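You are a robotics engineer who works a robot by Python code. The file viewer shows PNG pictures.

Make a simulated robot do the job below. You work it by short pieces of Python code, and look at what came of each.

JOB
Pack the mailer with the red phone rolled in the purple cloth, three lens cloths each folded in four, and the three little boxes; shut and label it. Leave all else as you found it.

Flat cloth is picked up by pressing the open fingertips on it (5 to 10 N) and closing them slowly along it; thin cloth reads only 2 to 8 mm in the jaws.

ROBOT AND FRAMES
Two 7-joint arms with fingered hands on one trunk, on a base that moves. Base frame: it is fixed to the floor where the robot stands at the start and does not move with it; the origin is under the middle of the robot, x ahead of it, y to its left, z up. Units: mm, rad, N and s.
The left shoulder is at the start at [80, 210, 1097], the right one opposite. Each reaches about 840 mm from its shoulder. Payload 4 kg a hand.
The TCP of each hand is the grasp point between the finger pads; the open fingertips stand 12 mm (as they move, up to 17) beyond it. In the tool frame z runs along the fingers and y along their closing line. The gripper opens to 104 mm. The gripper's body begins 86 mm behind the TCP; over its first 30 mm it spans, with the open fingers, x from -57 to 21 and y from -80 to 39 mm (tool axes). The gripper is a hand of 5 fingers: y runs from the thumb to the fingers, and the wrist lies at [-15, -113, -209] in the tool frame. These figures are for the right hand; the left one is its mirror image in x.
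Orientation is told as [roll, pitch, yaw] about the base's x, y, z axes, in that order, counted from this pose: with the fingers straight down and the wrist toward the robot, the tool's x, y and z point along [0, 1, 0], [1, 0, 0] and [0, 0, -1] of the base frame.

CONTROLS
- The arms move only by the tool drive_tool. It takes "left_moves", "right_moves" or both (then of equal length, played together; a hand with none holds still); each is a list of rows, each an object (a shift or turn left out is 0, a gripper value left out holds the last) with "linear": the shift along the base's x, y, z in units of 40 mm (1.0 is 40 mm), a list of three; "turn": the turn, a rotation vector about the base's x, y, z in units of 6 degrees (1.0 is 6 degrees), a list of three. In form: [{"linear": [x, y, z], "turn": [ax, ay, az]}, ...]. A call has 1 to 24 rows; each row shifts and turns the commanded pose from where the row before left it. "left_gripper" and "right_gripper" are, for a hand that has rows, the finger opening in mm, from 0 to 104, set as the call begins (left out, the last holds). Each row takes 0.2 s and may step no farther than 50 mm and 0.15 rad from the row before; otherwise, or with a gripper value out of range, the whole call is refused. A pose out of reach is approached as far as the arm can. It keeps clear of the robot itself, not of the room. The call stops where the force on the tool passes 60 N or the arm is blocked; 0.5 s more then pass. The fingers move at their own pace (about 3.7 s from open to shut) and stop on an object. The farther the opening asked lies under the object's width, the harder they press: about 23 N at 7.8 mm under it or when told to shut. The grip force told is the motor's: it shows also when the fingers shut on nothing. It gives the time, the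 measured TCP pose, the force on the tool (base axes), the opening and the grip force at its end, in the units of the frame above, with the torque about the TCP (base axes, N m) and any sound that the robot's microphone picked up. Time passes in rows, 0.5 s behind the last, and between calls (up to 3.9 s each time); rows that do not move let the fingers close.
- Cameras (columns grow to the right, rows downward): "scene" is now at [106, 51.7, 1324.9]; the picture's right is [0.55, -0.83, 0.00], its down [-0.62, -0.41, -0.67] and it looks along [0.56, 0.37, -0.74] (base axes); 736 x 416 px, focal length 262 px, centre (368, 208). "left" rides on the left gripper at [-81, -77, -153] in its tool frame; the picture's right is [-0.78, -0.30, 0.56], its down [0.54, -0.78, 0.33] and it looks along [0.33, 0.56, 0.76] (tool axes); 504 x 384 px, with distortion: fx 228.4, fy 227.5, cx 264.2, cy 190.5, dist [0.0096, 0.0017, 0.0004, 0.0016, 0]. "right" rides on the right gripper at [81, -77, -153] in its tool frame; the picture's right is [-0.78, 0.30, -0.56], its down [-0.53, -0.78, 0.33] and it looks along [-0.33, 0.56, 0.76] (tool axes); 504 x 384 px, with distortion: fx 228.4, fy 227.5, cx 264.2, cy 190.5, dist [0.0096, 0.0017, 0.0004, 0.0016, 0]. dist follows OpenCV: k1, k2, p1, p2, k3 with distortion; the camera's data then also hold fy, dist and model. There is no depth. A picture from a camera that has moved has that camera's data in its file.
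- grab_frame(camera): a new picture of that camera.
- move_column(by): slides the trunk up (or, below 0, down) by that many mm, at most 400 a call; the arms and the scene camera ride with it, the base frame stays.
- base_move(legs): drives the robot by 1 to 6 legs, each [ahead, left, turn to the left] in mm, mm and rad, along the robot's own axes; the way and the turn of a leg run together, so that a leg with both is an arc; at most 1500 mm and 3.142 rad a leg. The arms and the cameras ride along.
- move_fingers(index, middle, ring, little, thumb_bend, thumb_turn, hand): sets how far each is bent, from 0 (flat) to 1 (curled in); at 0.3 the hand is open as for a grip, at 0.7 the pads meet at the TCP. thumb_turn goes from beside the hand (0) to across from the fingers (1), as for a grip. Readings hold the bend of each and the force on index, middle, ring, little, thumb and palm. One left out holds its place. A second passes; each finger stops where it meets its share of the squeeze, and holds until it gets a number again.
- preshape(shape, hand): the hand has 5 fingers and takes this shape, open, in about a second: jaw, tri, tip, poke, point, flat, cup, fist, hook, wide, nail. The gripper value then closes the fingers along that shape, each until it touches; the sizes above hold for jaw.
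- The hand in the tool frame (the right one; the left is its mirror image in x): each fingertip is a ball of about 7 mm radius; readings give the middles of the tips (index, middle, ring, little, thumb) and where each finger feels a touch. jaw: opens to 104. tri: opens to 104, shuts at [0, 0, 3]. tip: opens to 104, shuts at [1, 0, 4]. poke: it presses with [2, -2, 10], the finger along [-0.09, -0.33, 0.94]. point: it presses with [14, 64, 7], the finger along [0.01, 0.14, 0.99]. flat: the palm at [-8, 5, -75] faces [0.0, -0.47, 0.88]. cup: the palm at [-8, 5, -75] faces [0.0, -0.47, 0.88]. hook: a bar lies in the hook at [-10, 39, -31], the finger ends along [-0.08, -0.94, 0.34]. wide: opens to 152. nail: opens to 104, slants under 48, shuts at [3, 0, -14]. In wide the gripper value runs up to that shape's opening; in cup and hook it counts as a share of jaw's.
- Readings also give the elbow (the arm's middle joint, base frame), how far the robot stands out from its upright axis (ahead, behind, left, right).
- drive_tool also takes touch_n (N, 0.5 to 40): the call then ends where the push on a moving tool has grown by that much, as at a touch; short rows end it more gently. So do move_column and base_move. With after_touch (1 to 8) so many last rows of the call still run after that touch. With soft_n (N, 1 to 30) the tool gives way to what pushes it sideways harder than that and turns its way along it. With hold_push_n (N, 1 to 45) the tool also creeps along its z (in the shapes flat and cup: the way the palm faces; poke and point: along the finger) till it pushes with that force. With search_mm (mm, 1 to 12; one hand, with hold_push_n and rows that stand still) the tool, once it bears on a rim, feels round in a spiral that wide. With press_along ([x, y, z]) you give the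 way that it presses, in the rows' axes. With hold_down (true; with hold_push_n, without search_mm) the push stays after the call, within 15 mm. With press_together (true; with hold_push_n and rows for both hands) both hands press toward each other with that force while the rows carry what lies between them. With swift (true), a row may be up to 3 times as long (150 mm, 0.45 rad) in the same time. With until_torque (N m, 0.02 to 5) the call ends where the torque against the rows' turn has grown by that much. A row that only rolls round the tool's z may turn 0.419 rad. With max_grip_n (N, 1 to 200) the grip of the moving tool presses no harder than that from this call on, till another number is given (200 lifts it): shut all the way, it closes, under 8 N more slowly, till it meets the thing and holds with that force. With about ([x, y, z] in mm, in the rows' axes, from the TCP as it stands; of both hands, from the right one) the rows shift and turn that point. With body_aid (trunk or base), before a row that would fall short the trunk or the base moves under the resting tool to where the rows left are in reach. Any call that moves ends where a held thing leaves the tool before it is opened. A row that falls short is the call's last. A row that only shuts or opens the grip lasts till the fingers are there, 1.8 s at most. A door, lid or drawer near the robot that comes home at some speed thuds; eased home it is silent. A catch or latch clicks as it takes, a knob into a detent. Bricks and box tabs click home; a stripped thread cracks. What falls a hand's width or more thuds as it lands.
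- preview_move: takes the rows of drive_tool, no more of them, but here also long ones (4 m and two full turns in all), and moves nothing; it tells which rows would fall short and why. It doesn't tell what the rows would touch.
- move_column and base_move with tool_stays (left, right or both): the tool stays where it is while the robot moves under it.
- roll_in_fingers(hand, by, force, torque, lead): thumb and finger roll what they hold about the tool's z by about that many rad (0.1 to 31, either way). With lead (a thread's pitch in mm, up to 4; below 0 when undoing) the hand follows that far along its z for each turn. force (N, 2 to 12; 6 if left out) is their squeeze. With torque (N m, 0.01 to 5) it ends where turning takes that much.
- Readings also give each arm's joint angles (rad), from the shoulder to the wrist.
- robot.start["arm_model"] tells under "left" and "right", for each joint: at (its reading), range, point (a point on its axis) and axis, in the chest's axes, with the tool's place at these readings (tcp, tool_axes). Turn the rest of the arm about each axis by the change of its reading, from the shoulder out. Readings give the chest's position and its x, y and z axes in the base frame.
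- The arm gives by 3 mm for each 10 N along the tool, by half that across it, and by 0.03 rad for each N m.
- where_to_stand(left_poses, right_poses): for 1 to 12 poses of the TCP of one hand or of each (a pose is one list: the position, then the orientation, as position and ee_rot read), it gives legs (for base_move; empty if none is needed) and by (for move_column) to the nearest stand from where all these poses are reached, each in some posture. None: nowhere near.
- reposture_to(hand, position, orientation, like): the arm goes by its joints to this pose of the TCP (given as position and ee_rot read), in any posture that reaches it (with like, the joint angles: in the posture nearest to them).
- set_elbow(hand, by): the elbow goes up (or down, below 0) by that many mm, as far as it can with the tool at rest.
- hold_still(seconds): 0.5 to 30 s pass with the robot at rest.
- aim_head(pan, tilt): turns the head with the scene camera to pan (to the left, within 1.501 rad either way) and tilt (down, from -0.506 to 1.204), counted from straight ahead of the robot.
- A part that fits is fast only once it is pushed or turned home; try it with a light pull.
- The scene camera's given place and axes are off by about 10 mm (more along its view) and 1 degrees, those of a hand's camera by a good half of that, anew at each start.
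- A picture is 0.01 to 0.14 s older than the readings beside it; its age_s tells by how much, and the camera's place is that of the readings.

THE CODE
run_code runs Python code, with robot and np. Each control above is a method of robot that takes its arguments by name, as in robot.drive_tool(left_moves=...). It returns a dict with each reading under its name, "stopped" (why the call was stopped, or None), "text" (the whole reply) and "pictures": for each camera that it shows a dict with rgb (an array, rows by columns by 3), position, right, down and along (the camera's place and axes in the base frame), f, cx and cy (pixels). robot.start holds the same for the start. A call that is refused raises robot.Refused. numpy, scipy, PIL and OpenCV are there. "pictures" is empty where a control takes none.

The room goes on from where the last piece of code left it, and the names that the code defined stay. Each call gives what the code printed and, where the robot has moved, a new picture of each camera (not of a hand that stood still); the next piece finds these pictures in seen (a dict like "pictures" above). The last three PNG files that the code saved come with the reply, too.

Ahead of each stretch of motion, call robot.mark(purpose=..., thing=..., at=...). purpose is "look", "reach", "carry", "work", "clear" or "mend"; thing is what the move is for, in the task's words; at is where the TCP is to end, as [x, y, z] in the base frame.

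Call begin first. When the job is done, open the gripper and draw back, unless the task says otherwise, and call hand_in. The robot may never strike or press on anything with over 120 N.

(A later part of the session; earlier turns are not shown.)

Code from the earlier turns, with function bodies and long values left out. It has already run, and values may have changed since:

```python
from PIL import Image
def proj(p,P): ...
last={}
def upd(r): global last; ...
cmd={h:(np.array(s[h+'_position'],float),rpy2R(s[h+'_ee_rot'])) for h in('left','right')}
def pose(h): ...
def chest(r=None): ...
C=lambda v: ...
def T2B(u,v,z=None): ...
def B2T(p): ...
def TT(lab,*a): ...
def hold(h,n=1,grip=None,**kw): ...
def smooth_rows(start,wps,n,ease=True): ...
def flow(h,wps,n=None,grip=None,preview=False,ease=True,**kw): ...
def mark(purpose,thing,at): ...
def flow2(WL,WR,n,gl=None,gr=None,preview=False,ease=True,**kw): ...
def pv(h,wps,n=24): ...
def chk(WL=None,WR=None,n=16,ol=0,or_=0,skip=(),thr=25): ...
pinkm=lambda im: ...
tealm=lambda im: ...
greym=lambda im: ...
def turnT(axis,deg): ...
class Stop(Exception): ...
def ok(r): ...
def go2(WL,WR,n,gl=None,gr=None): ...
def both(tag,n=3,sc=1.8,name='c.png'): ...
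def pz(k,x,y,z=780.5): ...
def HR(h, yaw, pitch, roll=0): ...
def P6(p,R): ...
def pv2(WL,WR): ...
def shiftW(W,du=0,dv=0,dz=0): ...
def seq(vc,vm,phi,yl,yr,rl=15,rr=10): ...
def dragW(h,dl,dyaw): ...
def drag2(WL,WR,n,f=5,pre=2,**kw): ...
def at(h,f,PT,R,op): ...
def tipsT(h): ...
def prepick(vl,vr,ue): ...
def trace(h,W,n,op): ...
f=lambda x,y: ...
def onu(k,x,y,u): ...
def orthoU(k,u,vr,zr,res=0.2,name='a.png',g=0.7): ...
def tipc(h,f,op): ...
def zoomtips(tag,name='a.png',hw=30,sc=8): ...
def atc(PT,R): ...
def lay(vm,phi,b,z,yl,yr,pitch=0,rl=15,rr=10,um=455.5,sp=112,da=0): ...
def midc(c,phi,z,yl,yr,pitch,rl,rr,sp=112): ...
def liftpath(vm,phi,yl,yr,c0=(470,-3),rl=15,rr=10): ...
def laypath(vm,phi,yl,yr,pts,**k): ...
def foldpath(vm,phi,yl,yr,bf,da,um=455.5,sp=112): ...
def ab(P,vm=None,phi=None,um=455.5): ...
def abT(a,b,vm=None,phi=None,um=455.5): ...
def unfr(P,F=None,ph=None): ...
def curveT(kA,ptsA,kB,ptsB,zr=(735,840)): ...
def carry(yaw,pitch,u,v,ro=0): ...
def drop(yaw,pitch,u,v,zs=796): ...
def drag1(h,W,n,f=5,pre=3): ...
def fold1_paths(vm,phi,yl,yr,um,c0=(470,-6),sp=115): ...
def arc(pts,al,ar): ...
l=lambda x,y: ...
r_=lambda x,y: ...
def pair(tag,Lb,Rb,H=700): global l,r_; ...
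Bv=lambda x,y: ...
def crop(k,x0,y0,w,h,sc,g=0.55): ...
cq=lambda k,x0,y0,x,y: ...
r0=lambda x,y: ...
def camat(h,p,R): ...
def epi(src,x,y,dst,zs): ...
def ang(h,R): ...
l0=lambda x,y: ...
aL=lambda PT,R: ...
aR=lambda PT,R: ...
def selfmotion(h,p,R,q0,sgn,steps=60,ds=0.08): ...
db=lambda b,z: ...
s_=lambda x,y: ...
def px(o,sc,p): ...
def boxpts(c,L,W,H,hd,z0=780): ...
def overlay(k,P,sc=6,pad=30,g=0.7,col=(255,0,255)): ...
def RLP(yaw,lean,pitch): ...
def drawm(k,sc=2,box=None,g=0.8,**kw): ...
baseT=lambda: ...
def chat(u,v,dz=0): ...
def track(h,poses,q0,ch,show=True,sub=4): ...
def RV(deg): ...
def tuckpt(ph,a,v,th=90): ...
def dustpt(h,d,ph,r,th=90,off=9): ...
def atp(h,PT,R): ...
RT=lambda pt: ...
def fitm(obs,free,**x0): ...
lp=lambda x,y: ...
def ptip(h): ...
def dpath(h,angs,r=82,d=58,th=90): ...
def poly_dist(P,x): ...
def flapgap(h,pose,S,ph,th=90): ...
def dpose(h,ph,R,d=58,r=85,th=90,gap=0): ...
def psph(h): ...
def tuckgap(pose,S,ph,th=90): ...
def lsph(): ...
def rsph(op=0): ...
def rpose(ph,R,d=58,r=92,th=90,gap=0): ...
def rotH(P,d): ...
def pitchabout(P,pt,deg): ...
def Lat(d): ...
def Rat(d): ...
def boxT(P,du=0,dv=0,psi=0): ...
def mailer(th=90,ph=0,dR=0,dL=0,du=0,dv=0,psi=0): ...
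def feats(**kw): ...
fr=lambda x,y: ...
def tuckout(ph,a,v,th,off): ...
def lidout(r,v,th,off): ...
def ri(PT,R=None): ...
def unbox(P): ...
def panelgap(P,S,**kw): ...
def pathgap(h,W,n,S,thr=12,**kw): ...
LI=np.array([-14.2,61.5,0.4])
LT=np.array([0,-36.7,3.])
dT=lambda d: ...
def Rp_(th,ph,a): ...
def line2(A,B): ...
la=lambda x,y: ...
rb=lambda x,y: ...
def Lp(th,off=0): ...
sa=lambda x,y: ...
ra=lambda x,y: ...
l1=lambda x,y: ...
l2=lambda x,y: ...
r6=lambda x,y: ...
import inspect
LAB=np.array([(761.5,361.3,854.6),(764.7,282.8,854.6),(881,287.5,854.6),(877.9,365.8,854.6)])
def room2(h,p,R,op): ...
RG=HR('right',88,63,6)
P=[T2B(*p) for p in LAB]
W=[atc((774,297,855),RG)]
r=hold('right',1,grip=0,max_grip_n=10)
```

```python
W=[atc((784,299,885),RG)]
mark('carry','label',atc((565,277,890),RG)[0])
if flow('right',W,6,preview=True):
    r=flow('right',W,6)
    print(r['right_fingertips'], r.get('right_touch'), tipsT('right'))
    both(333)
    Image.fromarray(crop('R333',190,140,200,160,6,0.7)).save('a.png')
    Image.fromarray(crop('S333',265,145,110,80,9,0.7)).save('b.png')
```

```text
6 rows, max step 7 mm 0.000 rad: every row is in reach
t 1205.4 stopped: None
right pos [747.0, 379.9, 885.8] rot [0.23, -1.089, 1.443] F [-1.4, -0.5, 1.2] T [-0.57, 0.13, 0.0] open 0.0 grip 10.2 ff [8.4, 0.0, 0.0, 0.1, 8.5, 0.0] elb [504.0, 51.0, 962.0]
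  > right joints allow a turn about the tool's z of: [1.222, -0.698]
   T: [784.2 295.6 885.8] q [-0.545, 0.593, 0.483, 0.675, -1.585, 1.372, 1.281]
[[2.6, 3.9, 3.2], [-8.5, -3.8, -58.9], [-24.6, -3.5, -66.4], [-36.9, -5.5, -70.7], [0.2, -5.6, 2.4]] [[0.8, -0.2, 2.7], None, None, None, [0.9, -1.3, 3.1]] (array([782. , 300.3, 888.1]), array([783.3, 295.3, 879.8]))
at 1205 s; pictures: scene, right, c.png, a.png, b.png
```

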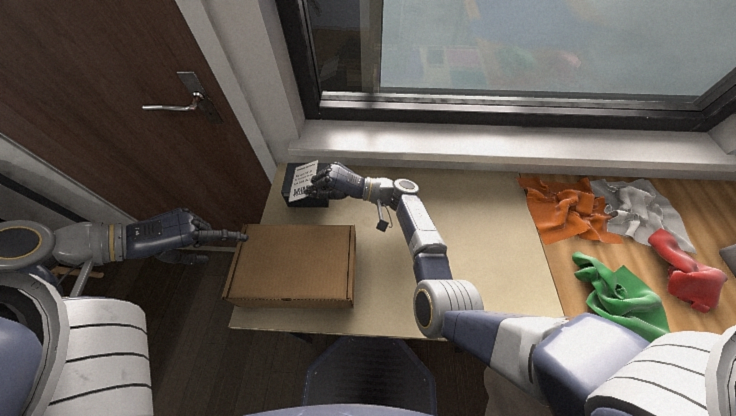

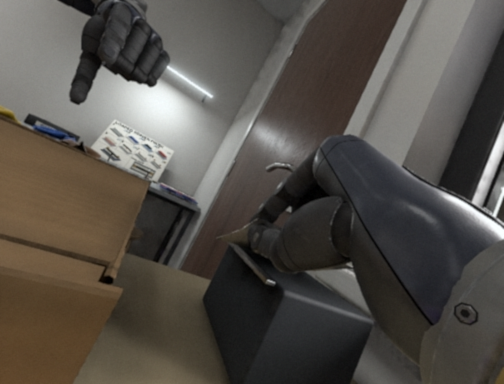

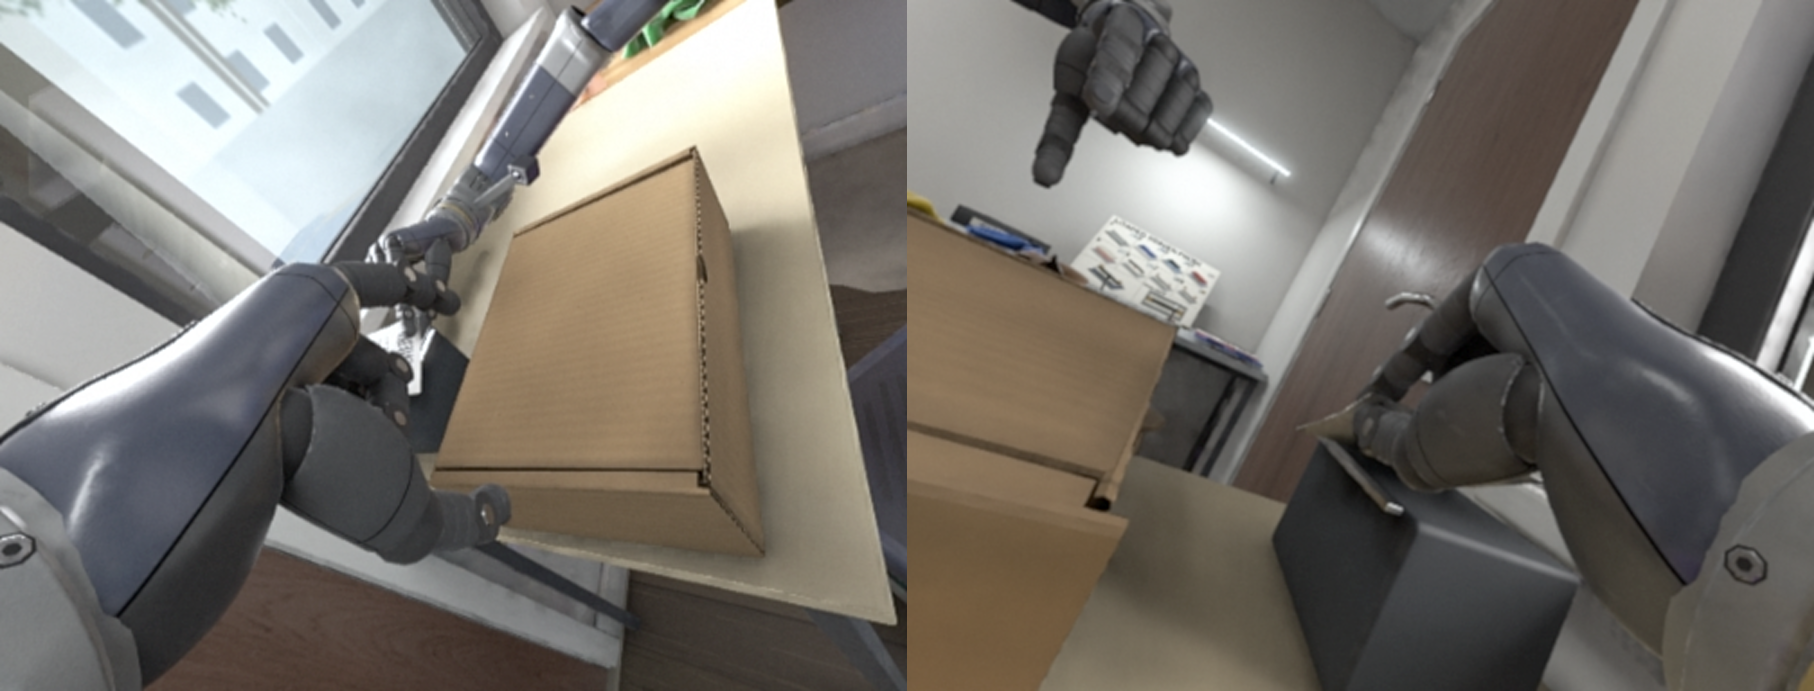

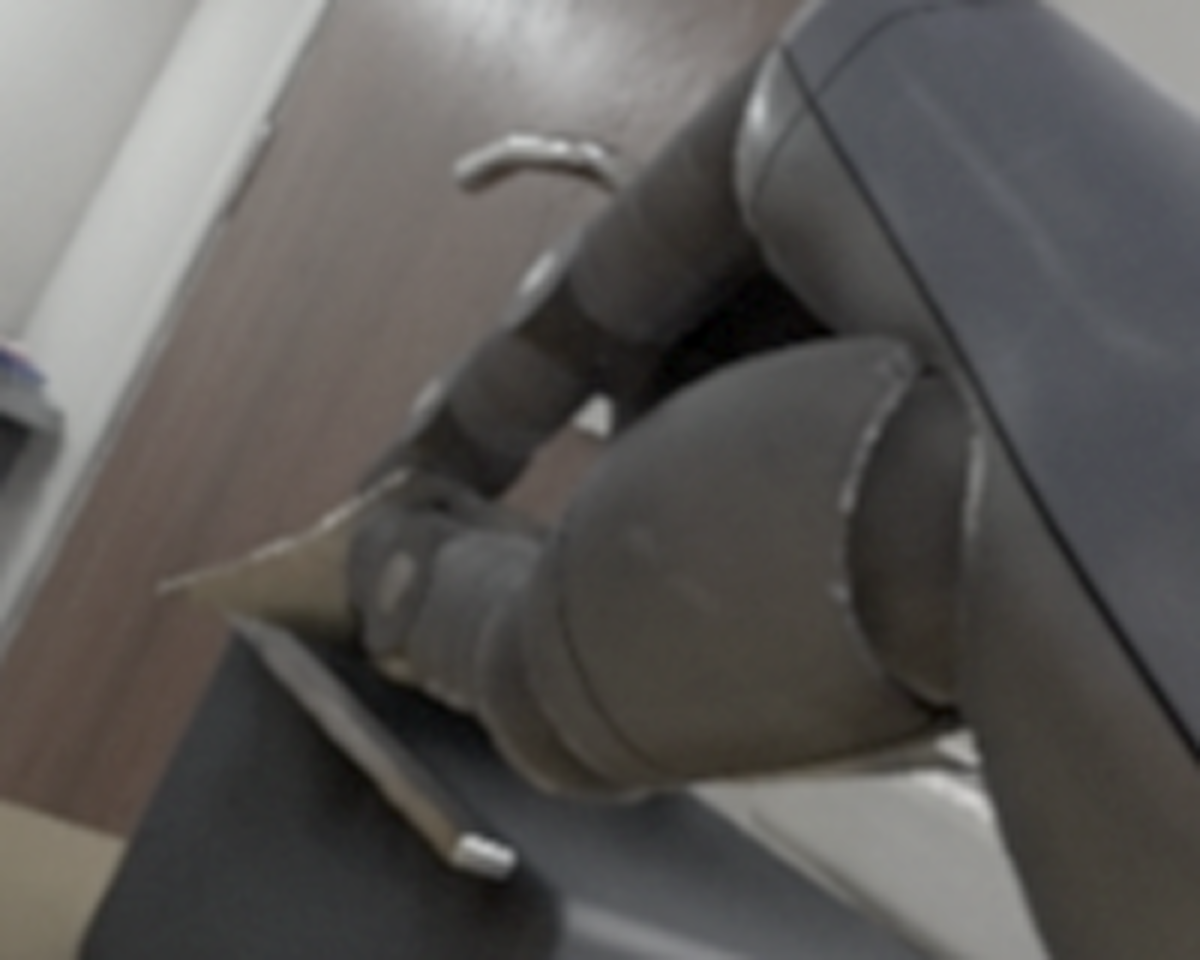

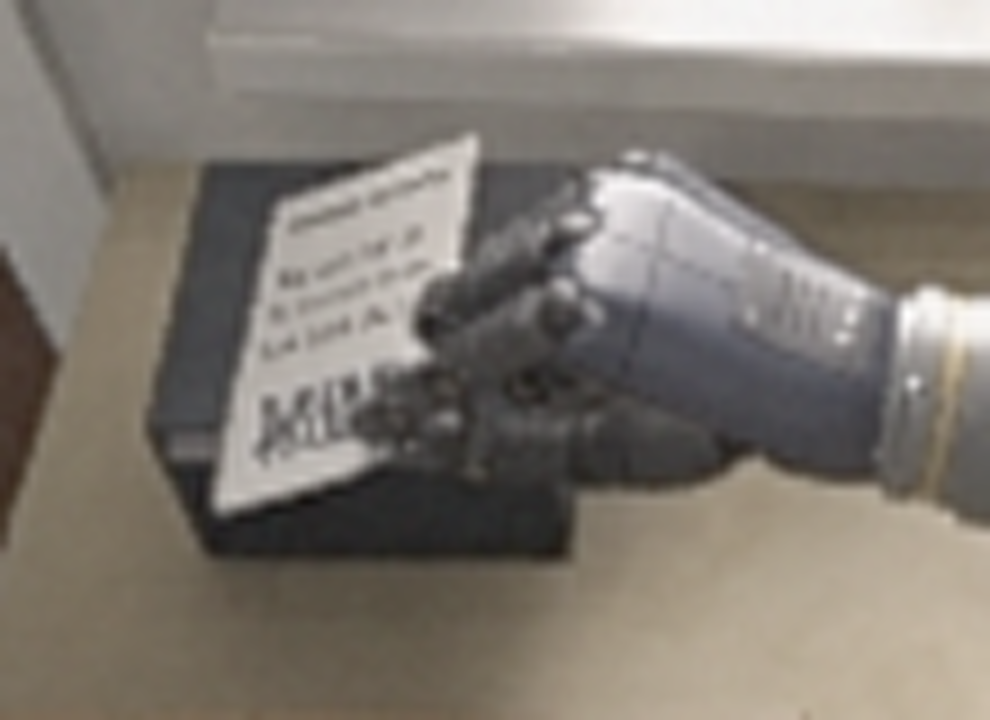

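```python
TT('nl',('S333',*px((265,145),9,(216,514))),('R333',*px((190,140),6,(160,588))))
W=[atc((784,308,915),RG),atc((776,312,950),HR('right',88,66,6))]
if flow('right',W,8,preview=True):
    r=flow('right',W,8)
    print(r['right_fingertips'], r.get('right_touch'), tipsT('right'))
    both(334)
    Image.fromarray(crop('R334',190,140,200,160,6,0.7)).save('a.png')
    Image.fromarray(crop('S334',255,135,110,80,9,0.7)).save('b.png')
```

```text
nl [772.5 352.9 854.8] [1.2, 1.2]
8 rows, max step 10 mm 0.015 rad: every row is in reach
t 1207.3 stopped: None
right pos [738.2, 392.2, 950.8] rot [0.258, -1.14, 1.41] F [-0.7, -0.9, 2.3] T [-0.8, 0.14, -0.05] open 0.0 grip 10.0 ff [8.6, 0.0, 0.0, 0.0, 8.7, 0.1] elb [485.0, 56.0, 956.0]
  > right joints allow a turn about the tool's z of: [1.047, -6.283]
   T: [776.8 308.8 950.8] q [-0.649, 0.55, 0.506, 0.927, -1.552, 1.311, 1.461]
[[2.6, 3.9, 3.2], [-8.5, -3.8, -58.9], [-24.6, -3.5, -66.4], [-36.9, -5.5, -70.7], [0.2, -5.6, 2.4]] [[0.3, -0.6, 2.8], None, None, None, [1.1, -0.5, 2.7]] (array([774.6, 313.4, 953.3]), array([775.9, 308.8, 944.8]))
at 1207 s; pictures: scene, right, c.png, a.png, b.png
```

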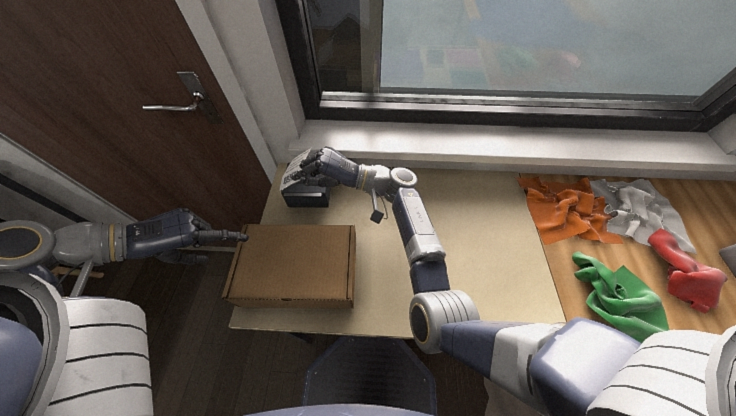

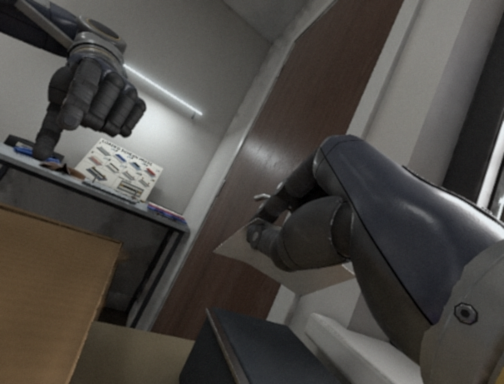

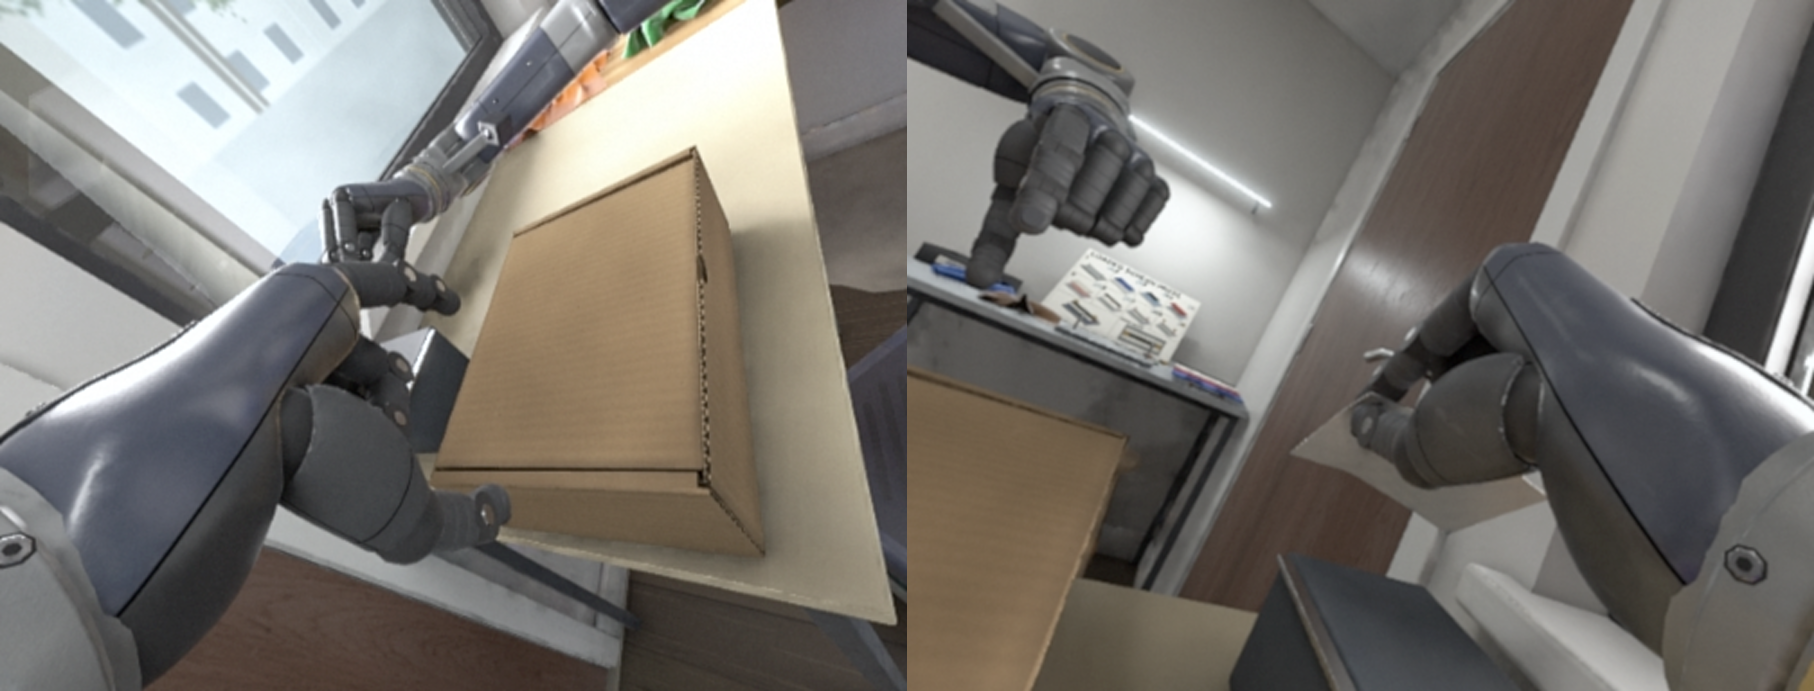

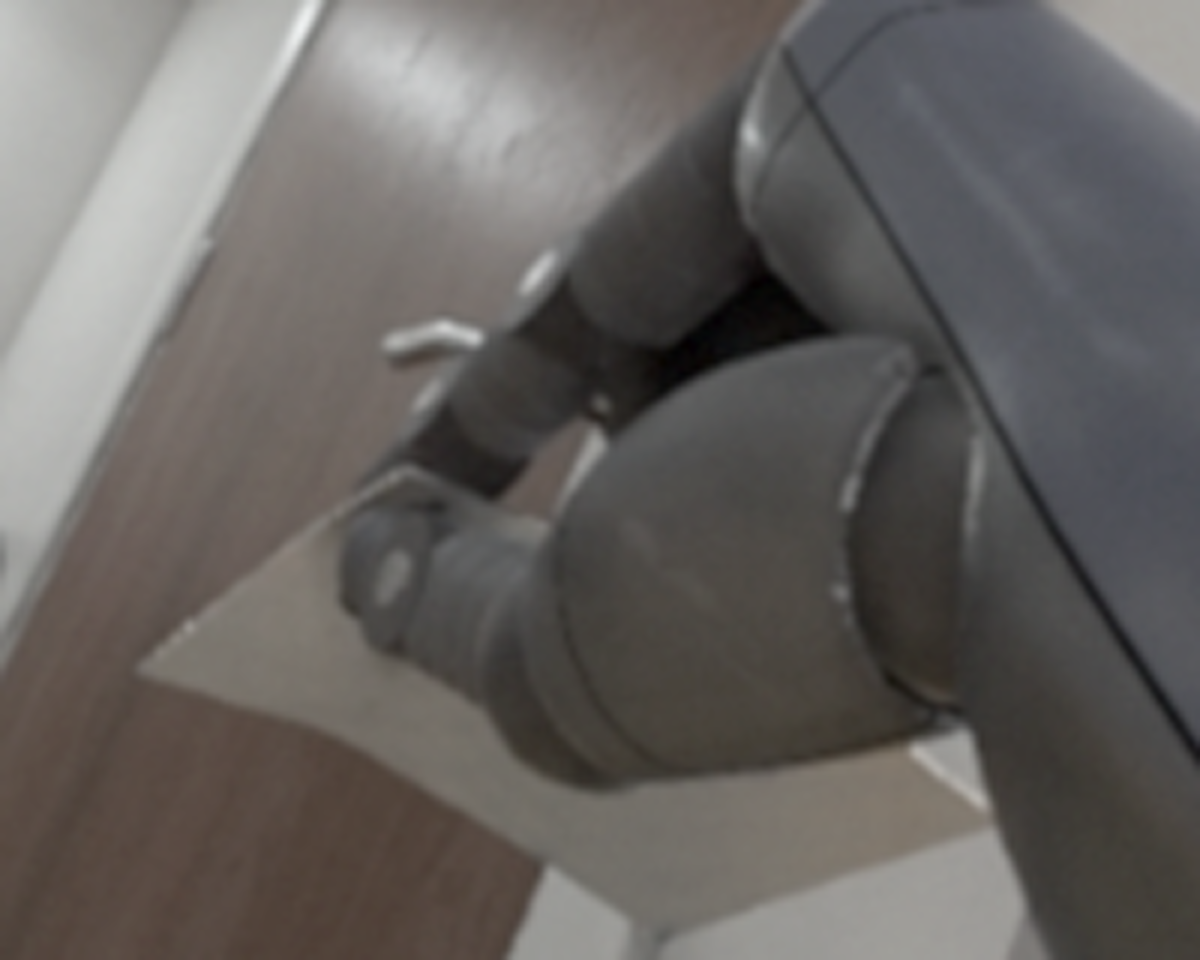

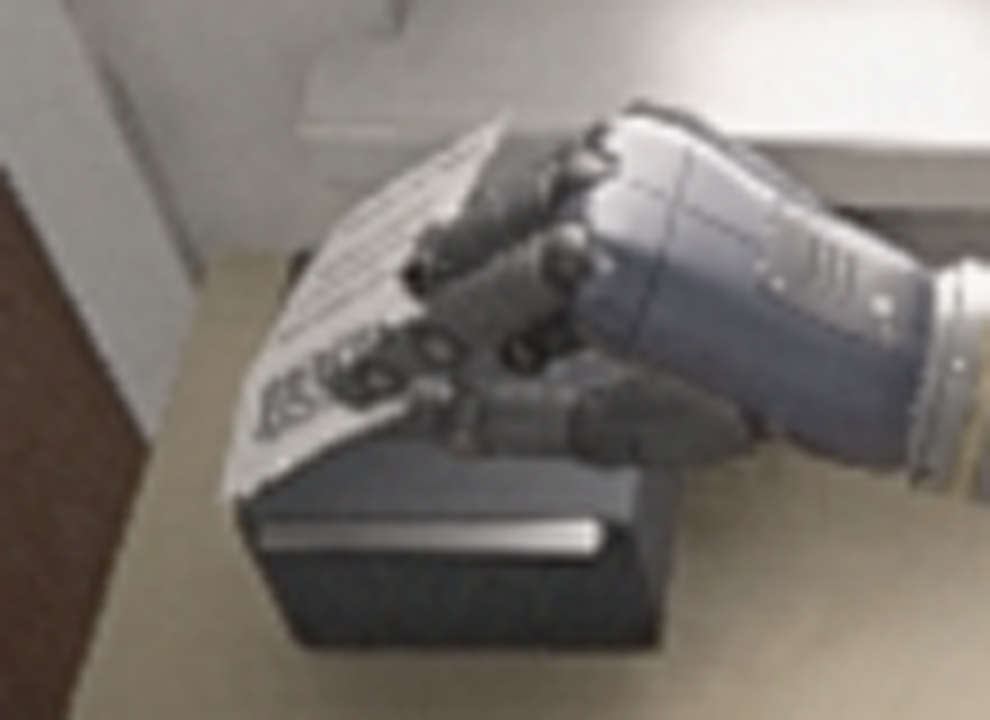

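```python
s=lambda x,y:('S334',*px((255,135),9,(x,y))); rr=lambda x,y:('R334',*px((190,140),6,(x,y)))
nl=TT('nl',s(224,502),rr(135,668)); nr=TT('nr',s(412,402),rr(408,468)); fl=TT('fl',s(343,215),rr(655,942))
p,R=pose('right')
for n_,X in(('nl',nl),('nr',nr),('fl',fl)): print(n_,(R.T@(X-p)).round(1))
print(np.linalg.norm(nl-nr),np.linalg.norm(nl-fl))
fr_=nr+fl-nl; print(B2T(fr_),proj(C('S334'),[fr_]),px((255,135),9,(512,110)),proj(C('R334'),[fr_]))
Image.fromarray(crop('R334',200,190,180,130,8,0.6)).save('a.png')
```

```text
nl [766.4 359.4 911.4] [0.2, 0.2]
nr [767.7 298.8 956.6] [0.8, 0.8]
fl [879.5 354.4 900. ] [0.6, 0.6]
nl [  7.9 -16.6  62.3]
nr [  9.2   0.2 -11.4]
fl [-105.9  -16.3   61.1]
75.55916317946878 113.85688973202292
[880.9 293.9 945.2] [[311.9 147. ]] (311.44444444444446, 146.77777777777777) [[357.4 279.8]]
at 1207 s; pictures: a.png
```

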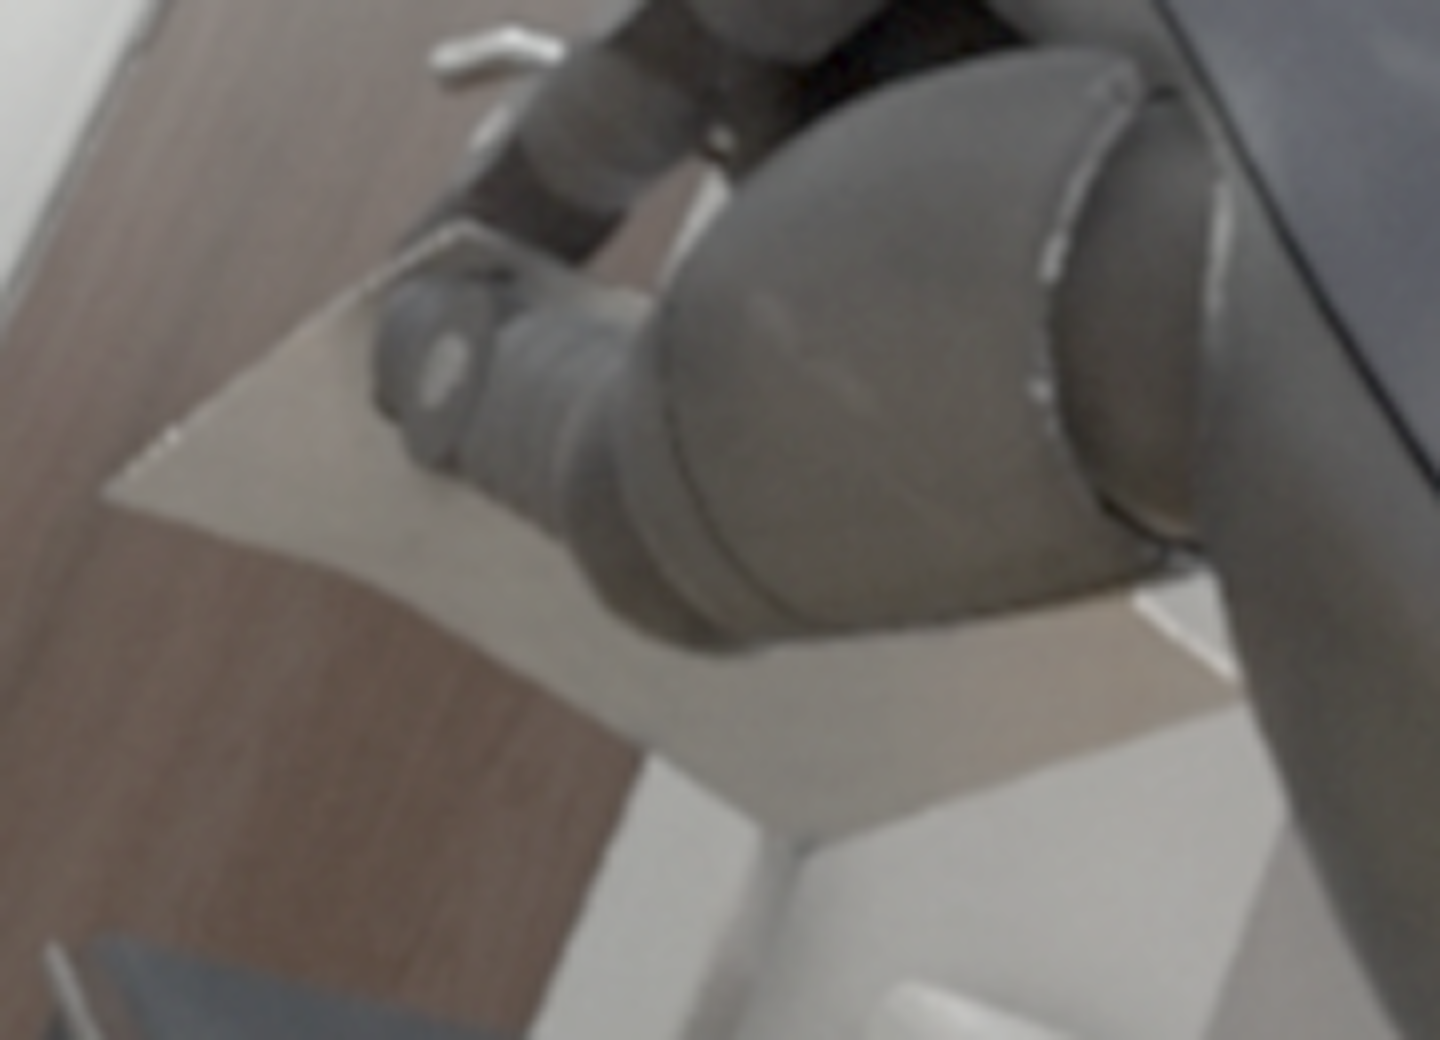

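```python
LC={k:R.T@(X-p) for k,X in(('nl',nl),('nr',nr),('fl',fl),('fr',fr_))}
Image.fromarray(crop('S334',212,212,156,108,8,0.7)).save('a.png')
Image.fromarray(crop('L334',230,70,210,250,5,0.8)).save('b.png')
```

```text
at 1207 s; pictures: a.png, b.png
```

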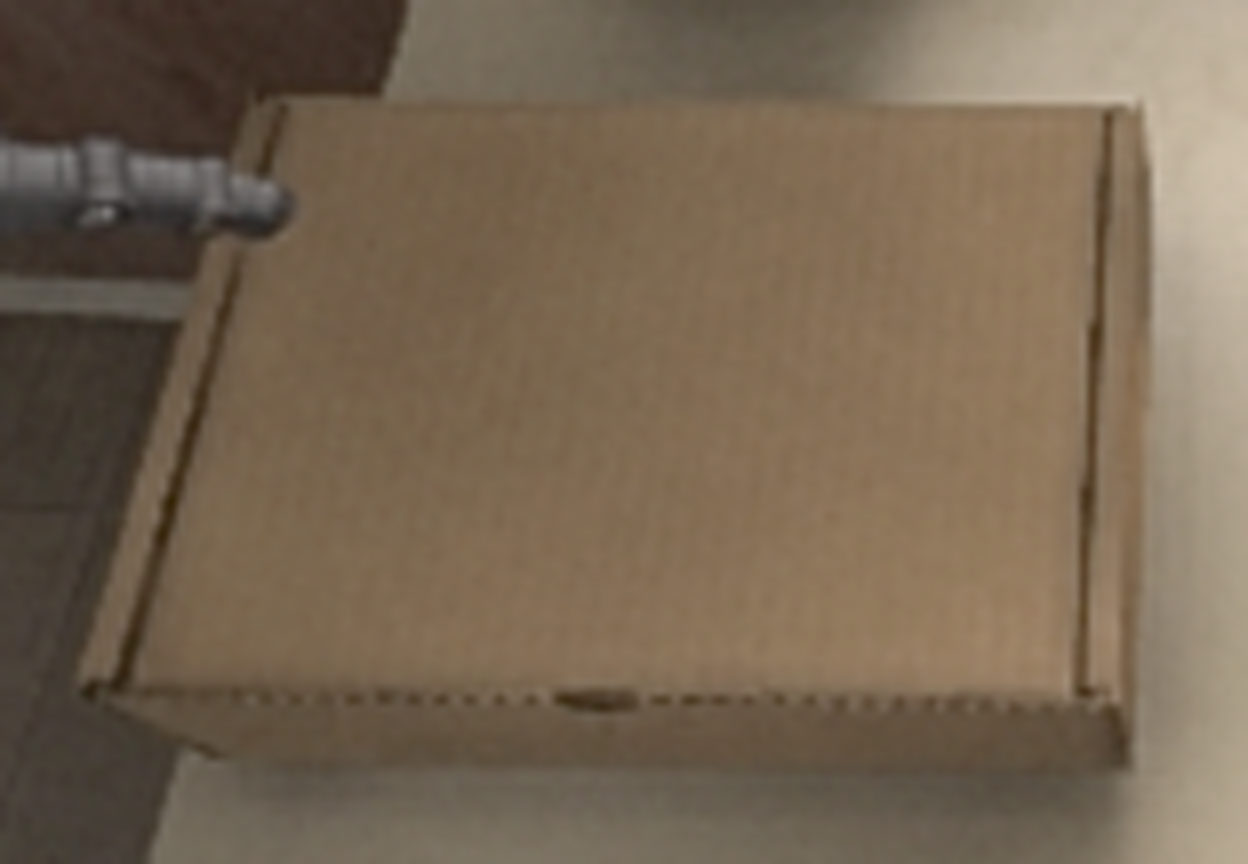

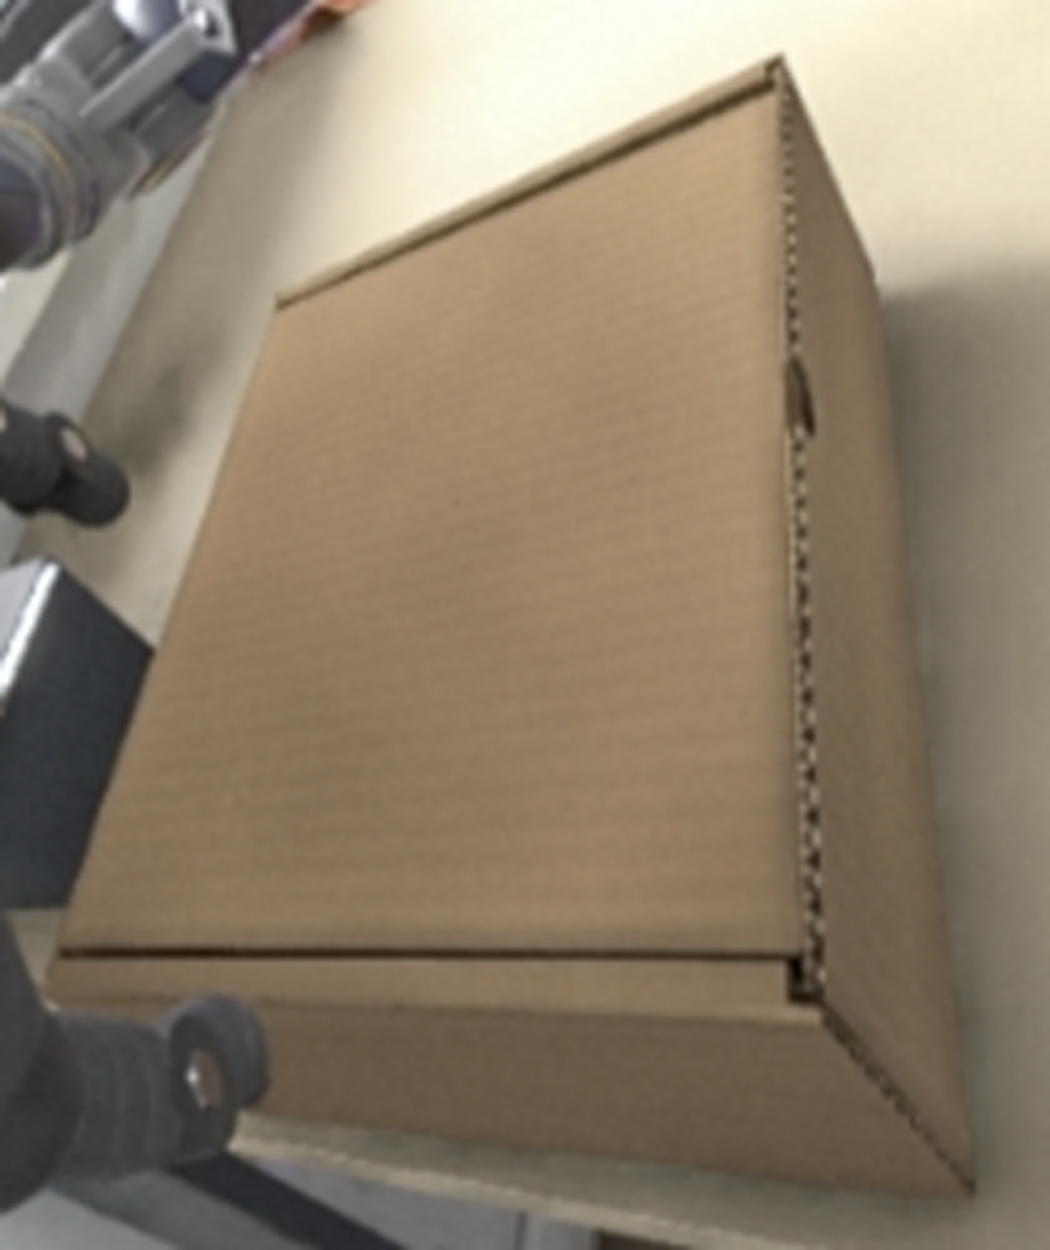

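```python
s=lambda x,y:('S334',*px((212,212),8,(x,y))); l=lambda x,y:('L334',*px((230,70),5,(x,y)))
cs=[B2T(TT('BL',s(284,100),l(60,952))),B2T(TT('BR',s(1110,107),l(278,308))),B2T(TT('FR',s(1080,690),l(774,90))),B2T(TT('FL',s(122,684),l(795,955)))]
cs=np.array(cs); LCEN=cs.mean(0); print(LCEN)
a1=np.degrees(np.arctan2(*(cs[0]+cs[1]-cs[2]-cs[3])[[1,0]])); a2=np.degrees(np.arctan2(*(cs[0]+cs[3]-cs[1]-cs[2])[[1,0]]))-90; print(a1,a2)
PSI=(a1+a2)/2
def rz(d): c,s_=np.cos(np.radians(d)),np.sin(np.radians(d)); return np.array([[c,-s_,0],[s_,c,0],[0,0,1]])
def onlid(a,b,h=0): 
    q=LCEN+rz(PSI)@np.array([a,b,0.]); q[2]+=h; return q
def place(pitch,h,yaw=None,roll=0,da=0,db=0):
    R=HR('right',90+PSI if yaw is None else yaw,pitch,roll); m=(LC['nl']+LC['fl'])/2
    return (T2B(*onlid(da,38+db,h))-R@m,R)
for pit in(60,64,66):
    p_,R_=place(pit,0); print(pit,'tcp',B2T(p_),{k:B2T(p_+R_@v) for k,v in LC.items()},room2('right',p_,R_,0))
track('right',[cmd['right'],place(64,40),place(64,0)],last['right_joint angles'],chest());
```

```text
BL [692.5 433.  869.6] [0.1, 0.1]
BR [704.  183.9 869.9] [0.4, 0.4]
FR [535.  175.9 867.1] [0.3, 0.3]
FL [522.5 423.9 868. ] [0.4, 0.4]
[613.5 304.2 868.6]
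2.9039034621324205 2.7715900187266413
60 tcp [564.9 294.6 913.8] {'nl': array([554.7, 339.7, 868.2]), 'nr': array([556.2, 284.4, 919.6]), 'fl': array([668.5, 344.5, 869.1]), 'fr': array([669.9, 289.1, 920.5])} {'mailer': (21, 30), 'table': (88, 33), 'sill': (300, 33), 'wood': (340, 33), 'disp': (198, 22), 'bar': (191, 22)}
64 tcp [565.  291.5 910.5] {'nl': array([554.7, 339.7, 868.2]), 'nr': array([556.3, 280.9, 915.7]), 'fl': array([668.5, 344.5, 869. ]), 'fr': array([670.1, 285.7, 916.4])} {'mailer': (12, 30), 'table': (69, 33), 'sill': (299, 33), 'wood': (331, 33), 'disp': (196, 22), 'bar': (189, 22)}
66 tcp [565.1 290.1 908.8] {'nl': array([554.7, 339.8, 868.3]), 'nr': array([556.4, 279.3, 913.6]), 'fl': array([668.5, 344.5, 869. ]), 'fr': array([670.2, 284. , 914.3])} {'mailer': (8, 30), 'table': (59, 33), 'sill': (298, 33), 'wood': (328, 33), 'disp': (195, 22), 'bar': (187, 22)}
    0 0.74 6 [-0.6  0.5  0.4  0.9 -1.5  1.3  1.5] [492. -10. 954.] [781.  71. 932.]
    0 0.93 4 [-0.8 -0.1  0.2  1.6 -1.3  1.   1.4] [ 349. -121.  923.] [592.  55. 940.]
    0 0.96 6 [-0.8 -0.1  0.2  1.5 -1.2  1.1  1.3] [ 348. -120.  923.] [592.  55. 900.]
at 1207 s; pictures: none, as the robot has not moved
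```

```python
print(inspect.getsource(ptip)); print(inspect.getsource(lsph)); print(LI,LT)
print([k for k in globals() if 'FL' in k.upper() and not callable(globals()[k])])
for yaw,pit in((-60,15),(-60,5),(-60,-5),(-50,-10),(-70,10),(-75,5),(-45,10)):
    R_=HR('left',yaw,pit,0); w=atp('left',onlid(0,31,3),R_)
    print(yaw,pit,'thumb',B2T(w[0]+R_@np.array(LT)),end=' ')
    o=track('left',[cmd['left'],w],last['left_joint angles'],chest(),show=False); print(o[-1], pv('left',[w],12)[:60])
```

```text
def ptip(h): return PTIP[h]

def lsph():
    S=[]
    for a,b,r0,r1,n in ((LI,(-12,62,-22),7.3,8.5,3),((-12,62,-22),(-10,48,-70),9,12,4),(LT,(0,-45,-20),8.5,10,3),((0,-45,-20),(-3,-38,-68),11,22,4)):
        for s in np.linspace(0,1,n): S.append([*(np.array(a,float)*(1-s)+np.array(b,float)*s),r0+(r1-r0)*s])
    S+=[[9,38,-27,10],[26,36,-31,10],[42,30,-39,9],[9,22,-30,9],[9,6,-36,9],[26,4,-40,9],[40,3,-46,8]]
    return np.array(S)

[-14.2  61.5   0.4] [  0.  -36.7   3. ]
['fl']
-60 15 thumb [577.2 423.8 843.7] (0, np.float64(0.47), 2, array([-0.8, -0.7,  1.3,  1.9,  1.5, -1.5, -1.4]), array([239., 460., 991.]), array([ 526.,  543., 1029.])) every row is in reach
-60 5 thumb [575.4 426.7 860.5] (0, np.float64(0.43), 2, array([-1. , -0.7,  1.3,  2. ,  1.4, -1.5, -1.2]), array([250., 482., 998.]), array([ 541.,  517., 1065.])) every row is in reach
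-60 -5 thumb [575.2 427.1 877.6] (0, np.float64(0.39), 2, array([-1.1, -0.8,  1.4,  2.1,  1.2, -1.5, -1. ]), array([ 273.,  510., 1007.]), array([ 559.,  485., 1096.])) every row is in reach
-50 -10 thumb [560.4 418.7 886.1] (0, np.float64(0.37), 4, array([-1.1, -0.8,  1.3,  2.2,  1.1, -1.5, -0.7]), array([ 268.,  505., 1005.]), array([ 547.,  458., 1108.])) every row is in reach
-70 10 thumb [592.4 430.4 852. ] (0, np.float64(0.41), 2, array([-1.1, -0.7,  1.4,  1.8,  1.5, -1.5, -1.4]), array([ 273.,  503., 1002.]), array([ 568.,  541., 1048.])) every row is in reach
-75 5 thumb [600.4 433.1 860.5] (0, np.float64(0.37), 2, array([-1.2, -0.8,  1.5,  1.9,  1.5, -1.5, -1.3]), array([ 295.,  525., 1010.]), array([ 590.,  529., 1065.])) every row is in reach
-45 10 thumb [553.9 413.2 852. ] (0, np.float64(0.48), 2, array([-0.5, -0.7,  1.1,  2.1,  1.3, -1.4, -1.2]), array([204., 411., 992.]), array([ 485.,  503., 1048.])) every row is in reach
at 1207 s; pictures: scene
```

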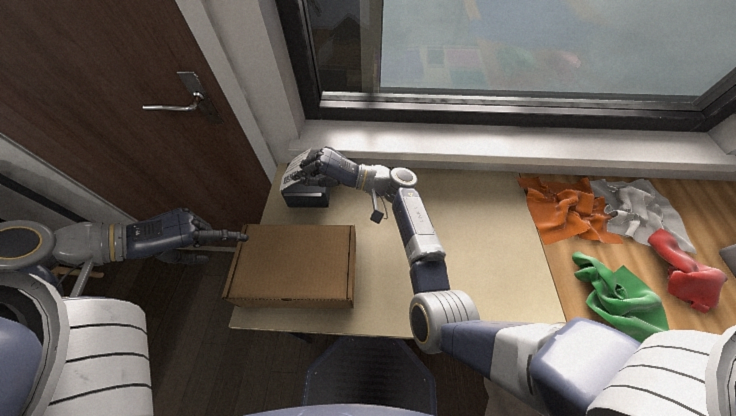

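```python
mark('carry','label',place(64,0)[0])
r=upd(robot.preshape(shape='point',hand='left')); print(r['stopped'],r['left_fingertips'],r['left_bend'])
RL=HR('left',-60,14,0)
WR=[place(65,40,yaw=91,da=75),place(64,12)]
WL=[atp('left',onlid(0,72,70),HR('left',-60,17,0)),atp('left',onlid(0,62,42),RL)]
PQ=smooth_rows(cmd['right'],WR,12)[2]
print('label low',[round(min(B2T(p_+R_@v)[2] for v in LC.values())) for p_,R_ in PQ])
print('label nl u',[round(B2T(p_+R_@LC['nl'])[0]) for p_,R_ in PQ])
rs=[room2('right',*x,0) for x in PQ]; print({k:min(r_[k] for r_ in rs) for k in rs[0]})
chk(WL,WR,12,0,0)
if flow2(WL,WR,12,preview=True):
    r=flow2(WL,WR,12)
    print(r['right_fingertips'], r['left_fingertips'])
    both(335)
    Image.fromarray(crop('S335',212,200,156,120,8,0.7)).save('b.png')
```

```text
None [[-14.6, 61.9, 0.6], [10.2, -7.7, -58.1], [25.1, -10.1, -62.1], [37.2, -9.0, -66.8], [-16.6, 29.8, -25.7]] [0.29, 1.0, 1.0, 1.0, 0.97, 0.88]
label low [901, 902, 903, 904, 906, 907, 908, 909, 907, 901, 892, 884, 880]
label nl u [766, 755, 735, 715, 695, 675, 655, 636, 616, 597, 578, 562, 555]
{'mailer': (24, 30), 'table': (81, 33), 'sill': (116, 33), 'wood': (335, 33), 'disp': (72, 14), 'bar': (76, 14)}
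hand-hand min (77, 7, 1) row 10 | tcp dist [220, 200, 176, 157, 145, 139, 139]
   left {'mailer': ((12, 4), 12)}
   right {'mailer': ((24, 21), 12)}
max step 21 mm 0.017 rad: every row is in reach
t 1211.6 stopped: None
left pos [542.7, 487.8, 896.5] rot [0.002, -0.244, -0.939] F [2.2, 0.5, 1.0] T [0.07, 0.28, -0.21] open 96.0 grip 0.0 ff [0.0, 0.1, 0.0, 0.1, 0.0, 0.0] elb [203.0, 494.0, 986.0]
right pos [529.8, 351.7, 921.9] rot [-0.005, -1.115, 1.733] F [-1.0, -1.0, -0.1] T [-0.31, 0.11, -0.06] open 0.0 grip 9.5 ff [8.7, 0.0, 0.1, 0.1, 8.7, 0.0] elb [361.0, -85.0, 924.0]
  > left joints allow a turn about the tool's z of: [2.269, -2.618]
  > right joints allow a turn about the tool's z of: [3.84, -3.316]
   left T: [593.  425.3 896.5] q [-0.946, -0.67, 1.557, 1.892, 1.578, -1.634, -1.314]
   right T: [565.2 291.4 921.9] q [-0.958, -0.087, 0.323, 1.55, -1.251, 1.026, 1.323]
[[2.0, 2.6, 4.4], [-8.5, -3.8, -58.9], [-24.6, -3.5, -66.4], [-36.9, -5.5, -70.7], [0.8, -6.8, 2.9]] [[-14.6, 61.9, 0.6], [10.2, -7.7, -58.1], [25.1, -10.1, -62.1], [37.2, -9.0, -66.8], [-17.0, 30.8, -26.8]]
at 1212 s; pictures: scene, right, left, c.png, b.png
```

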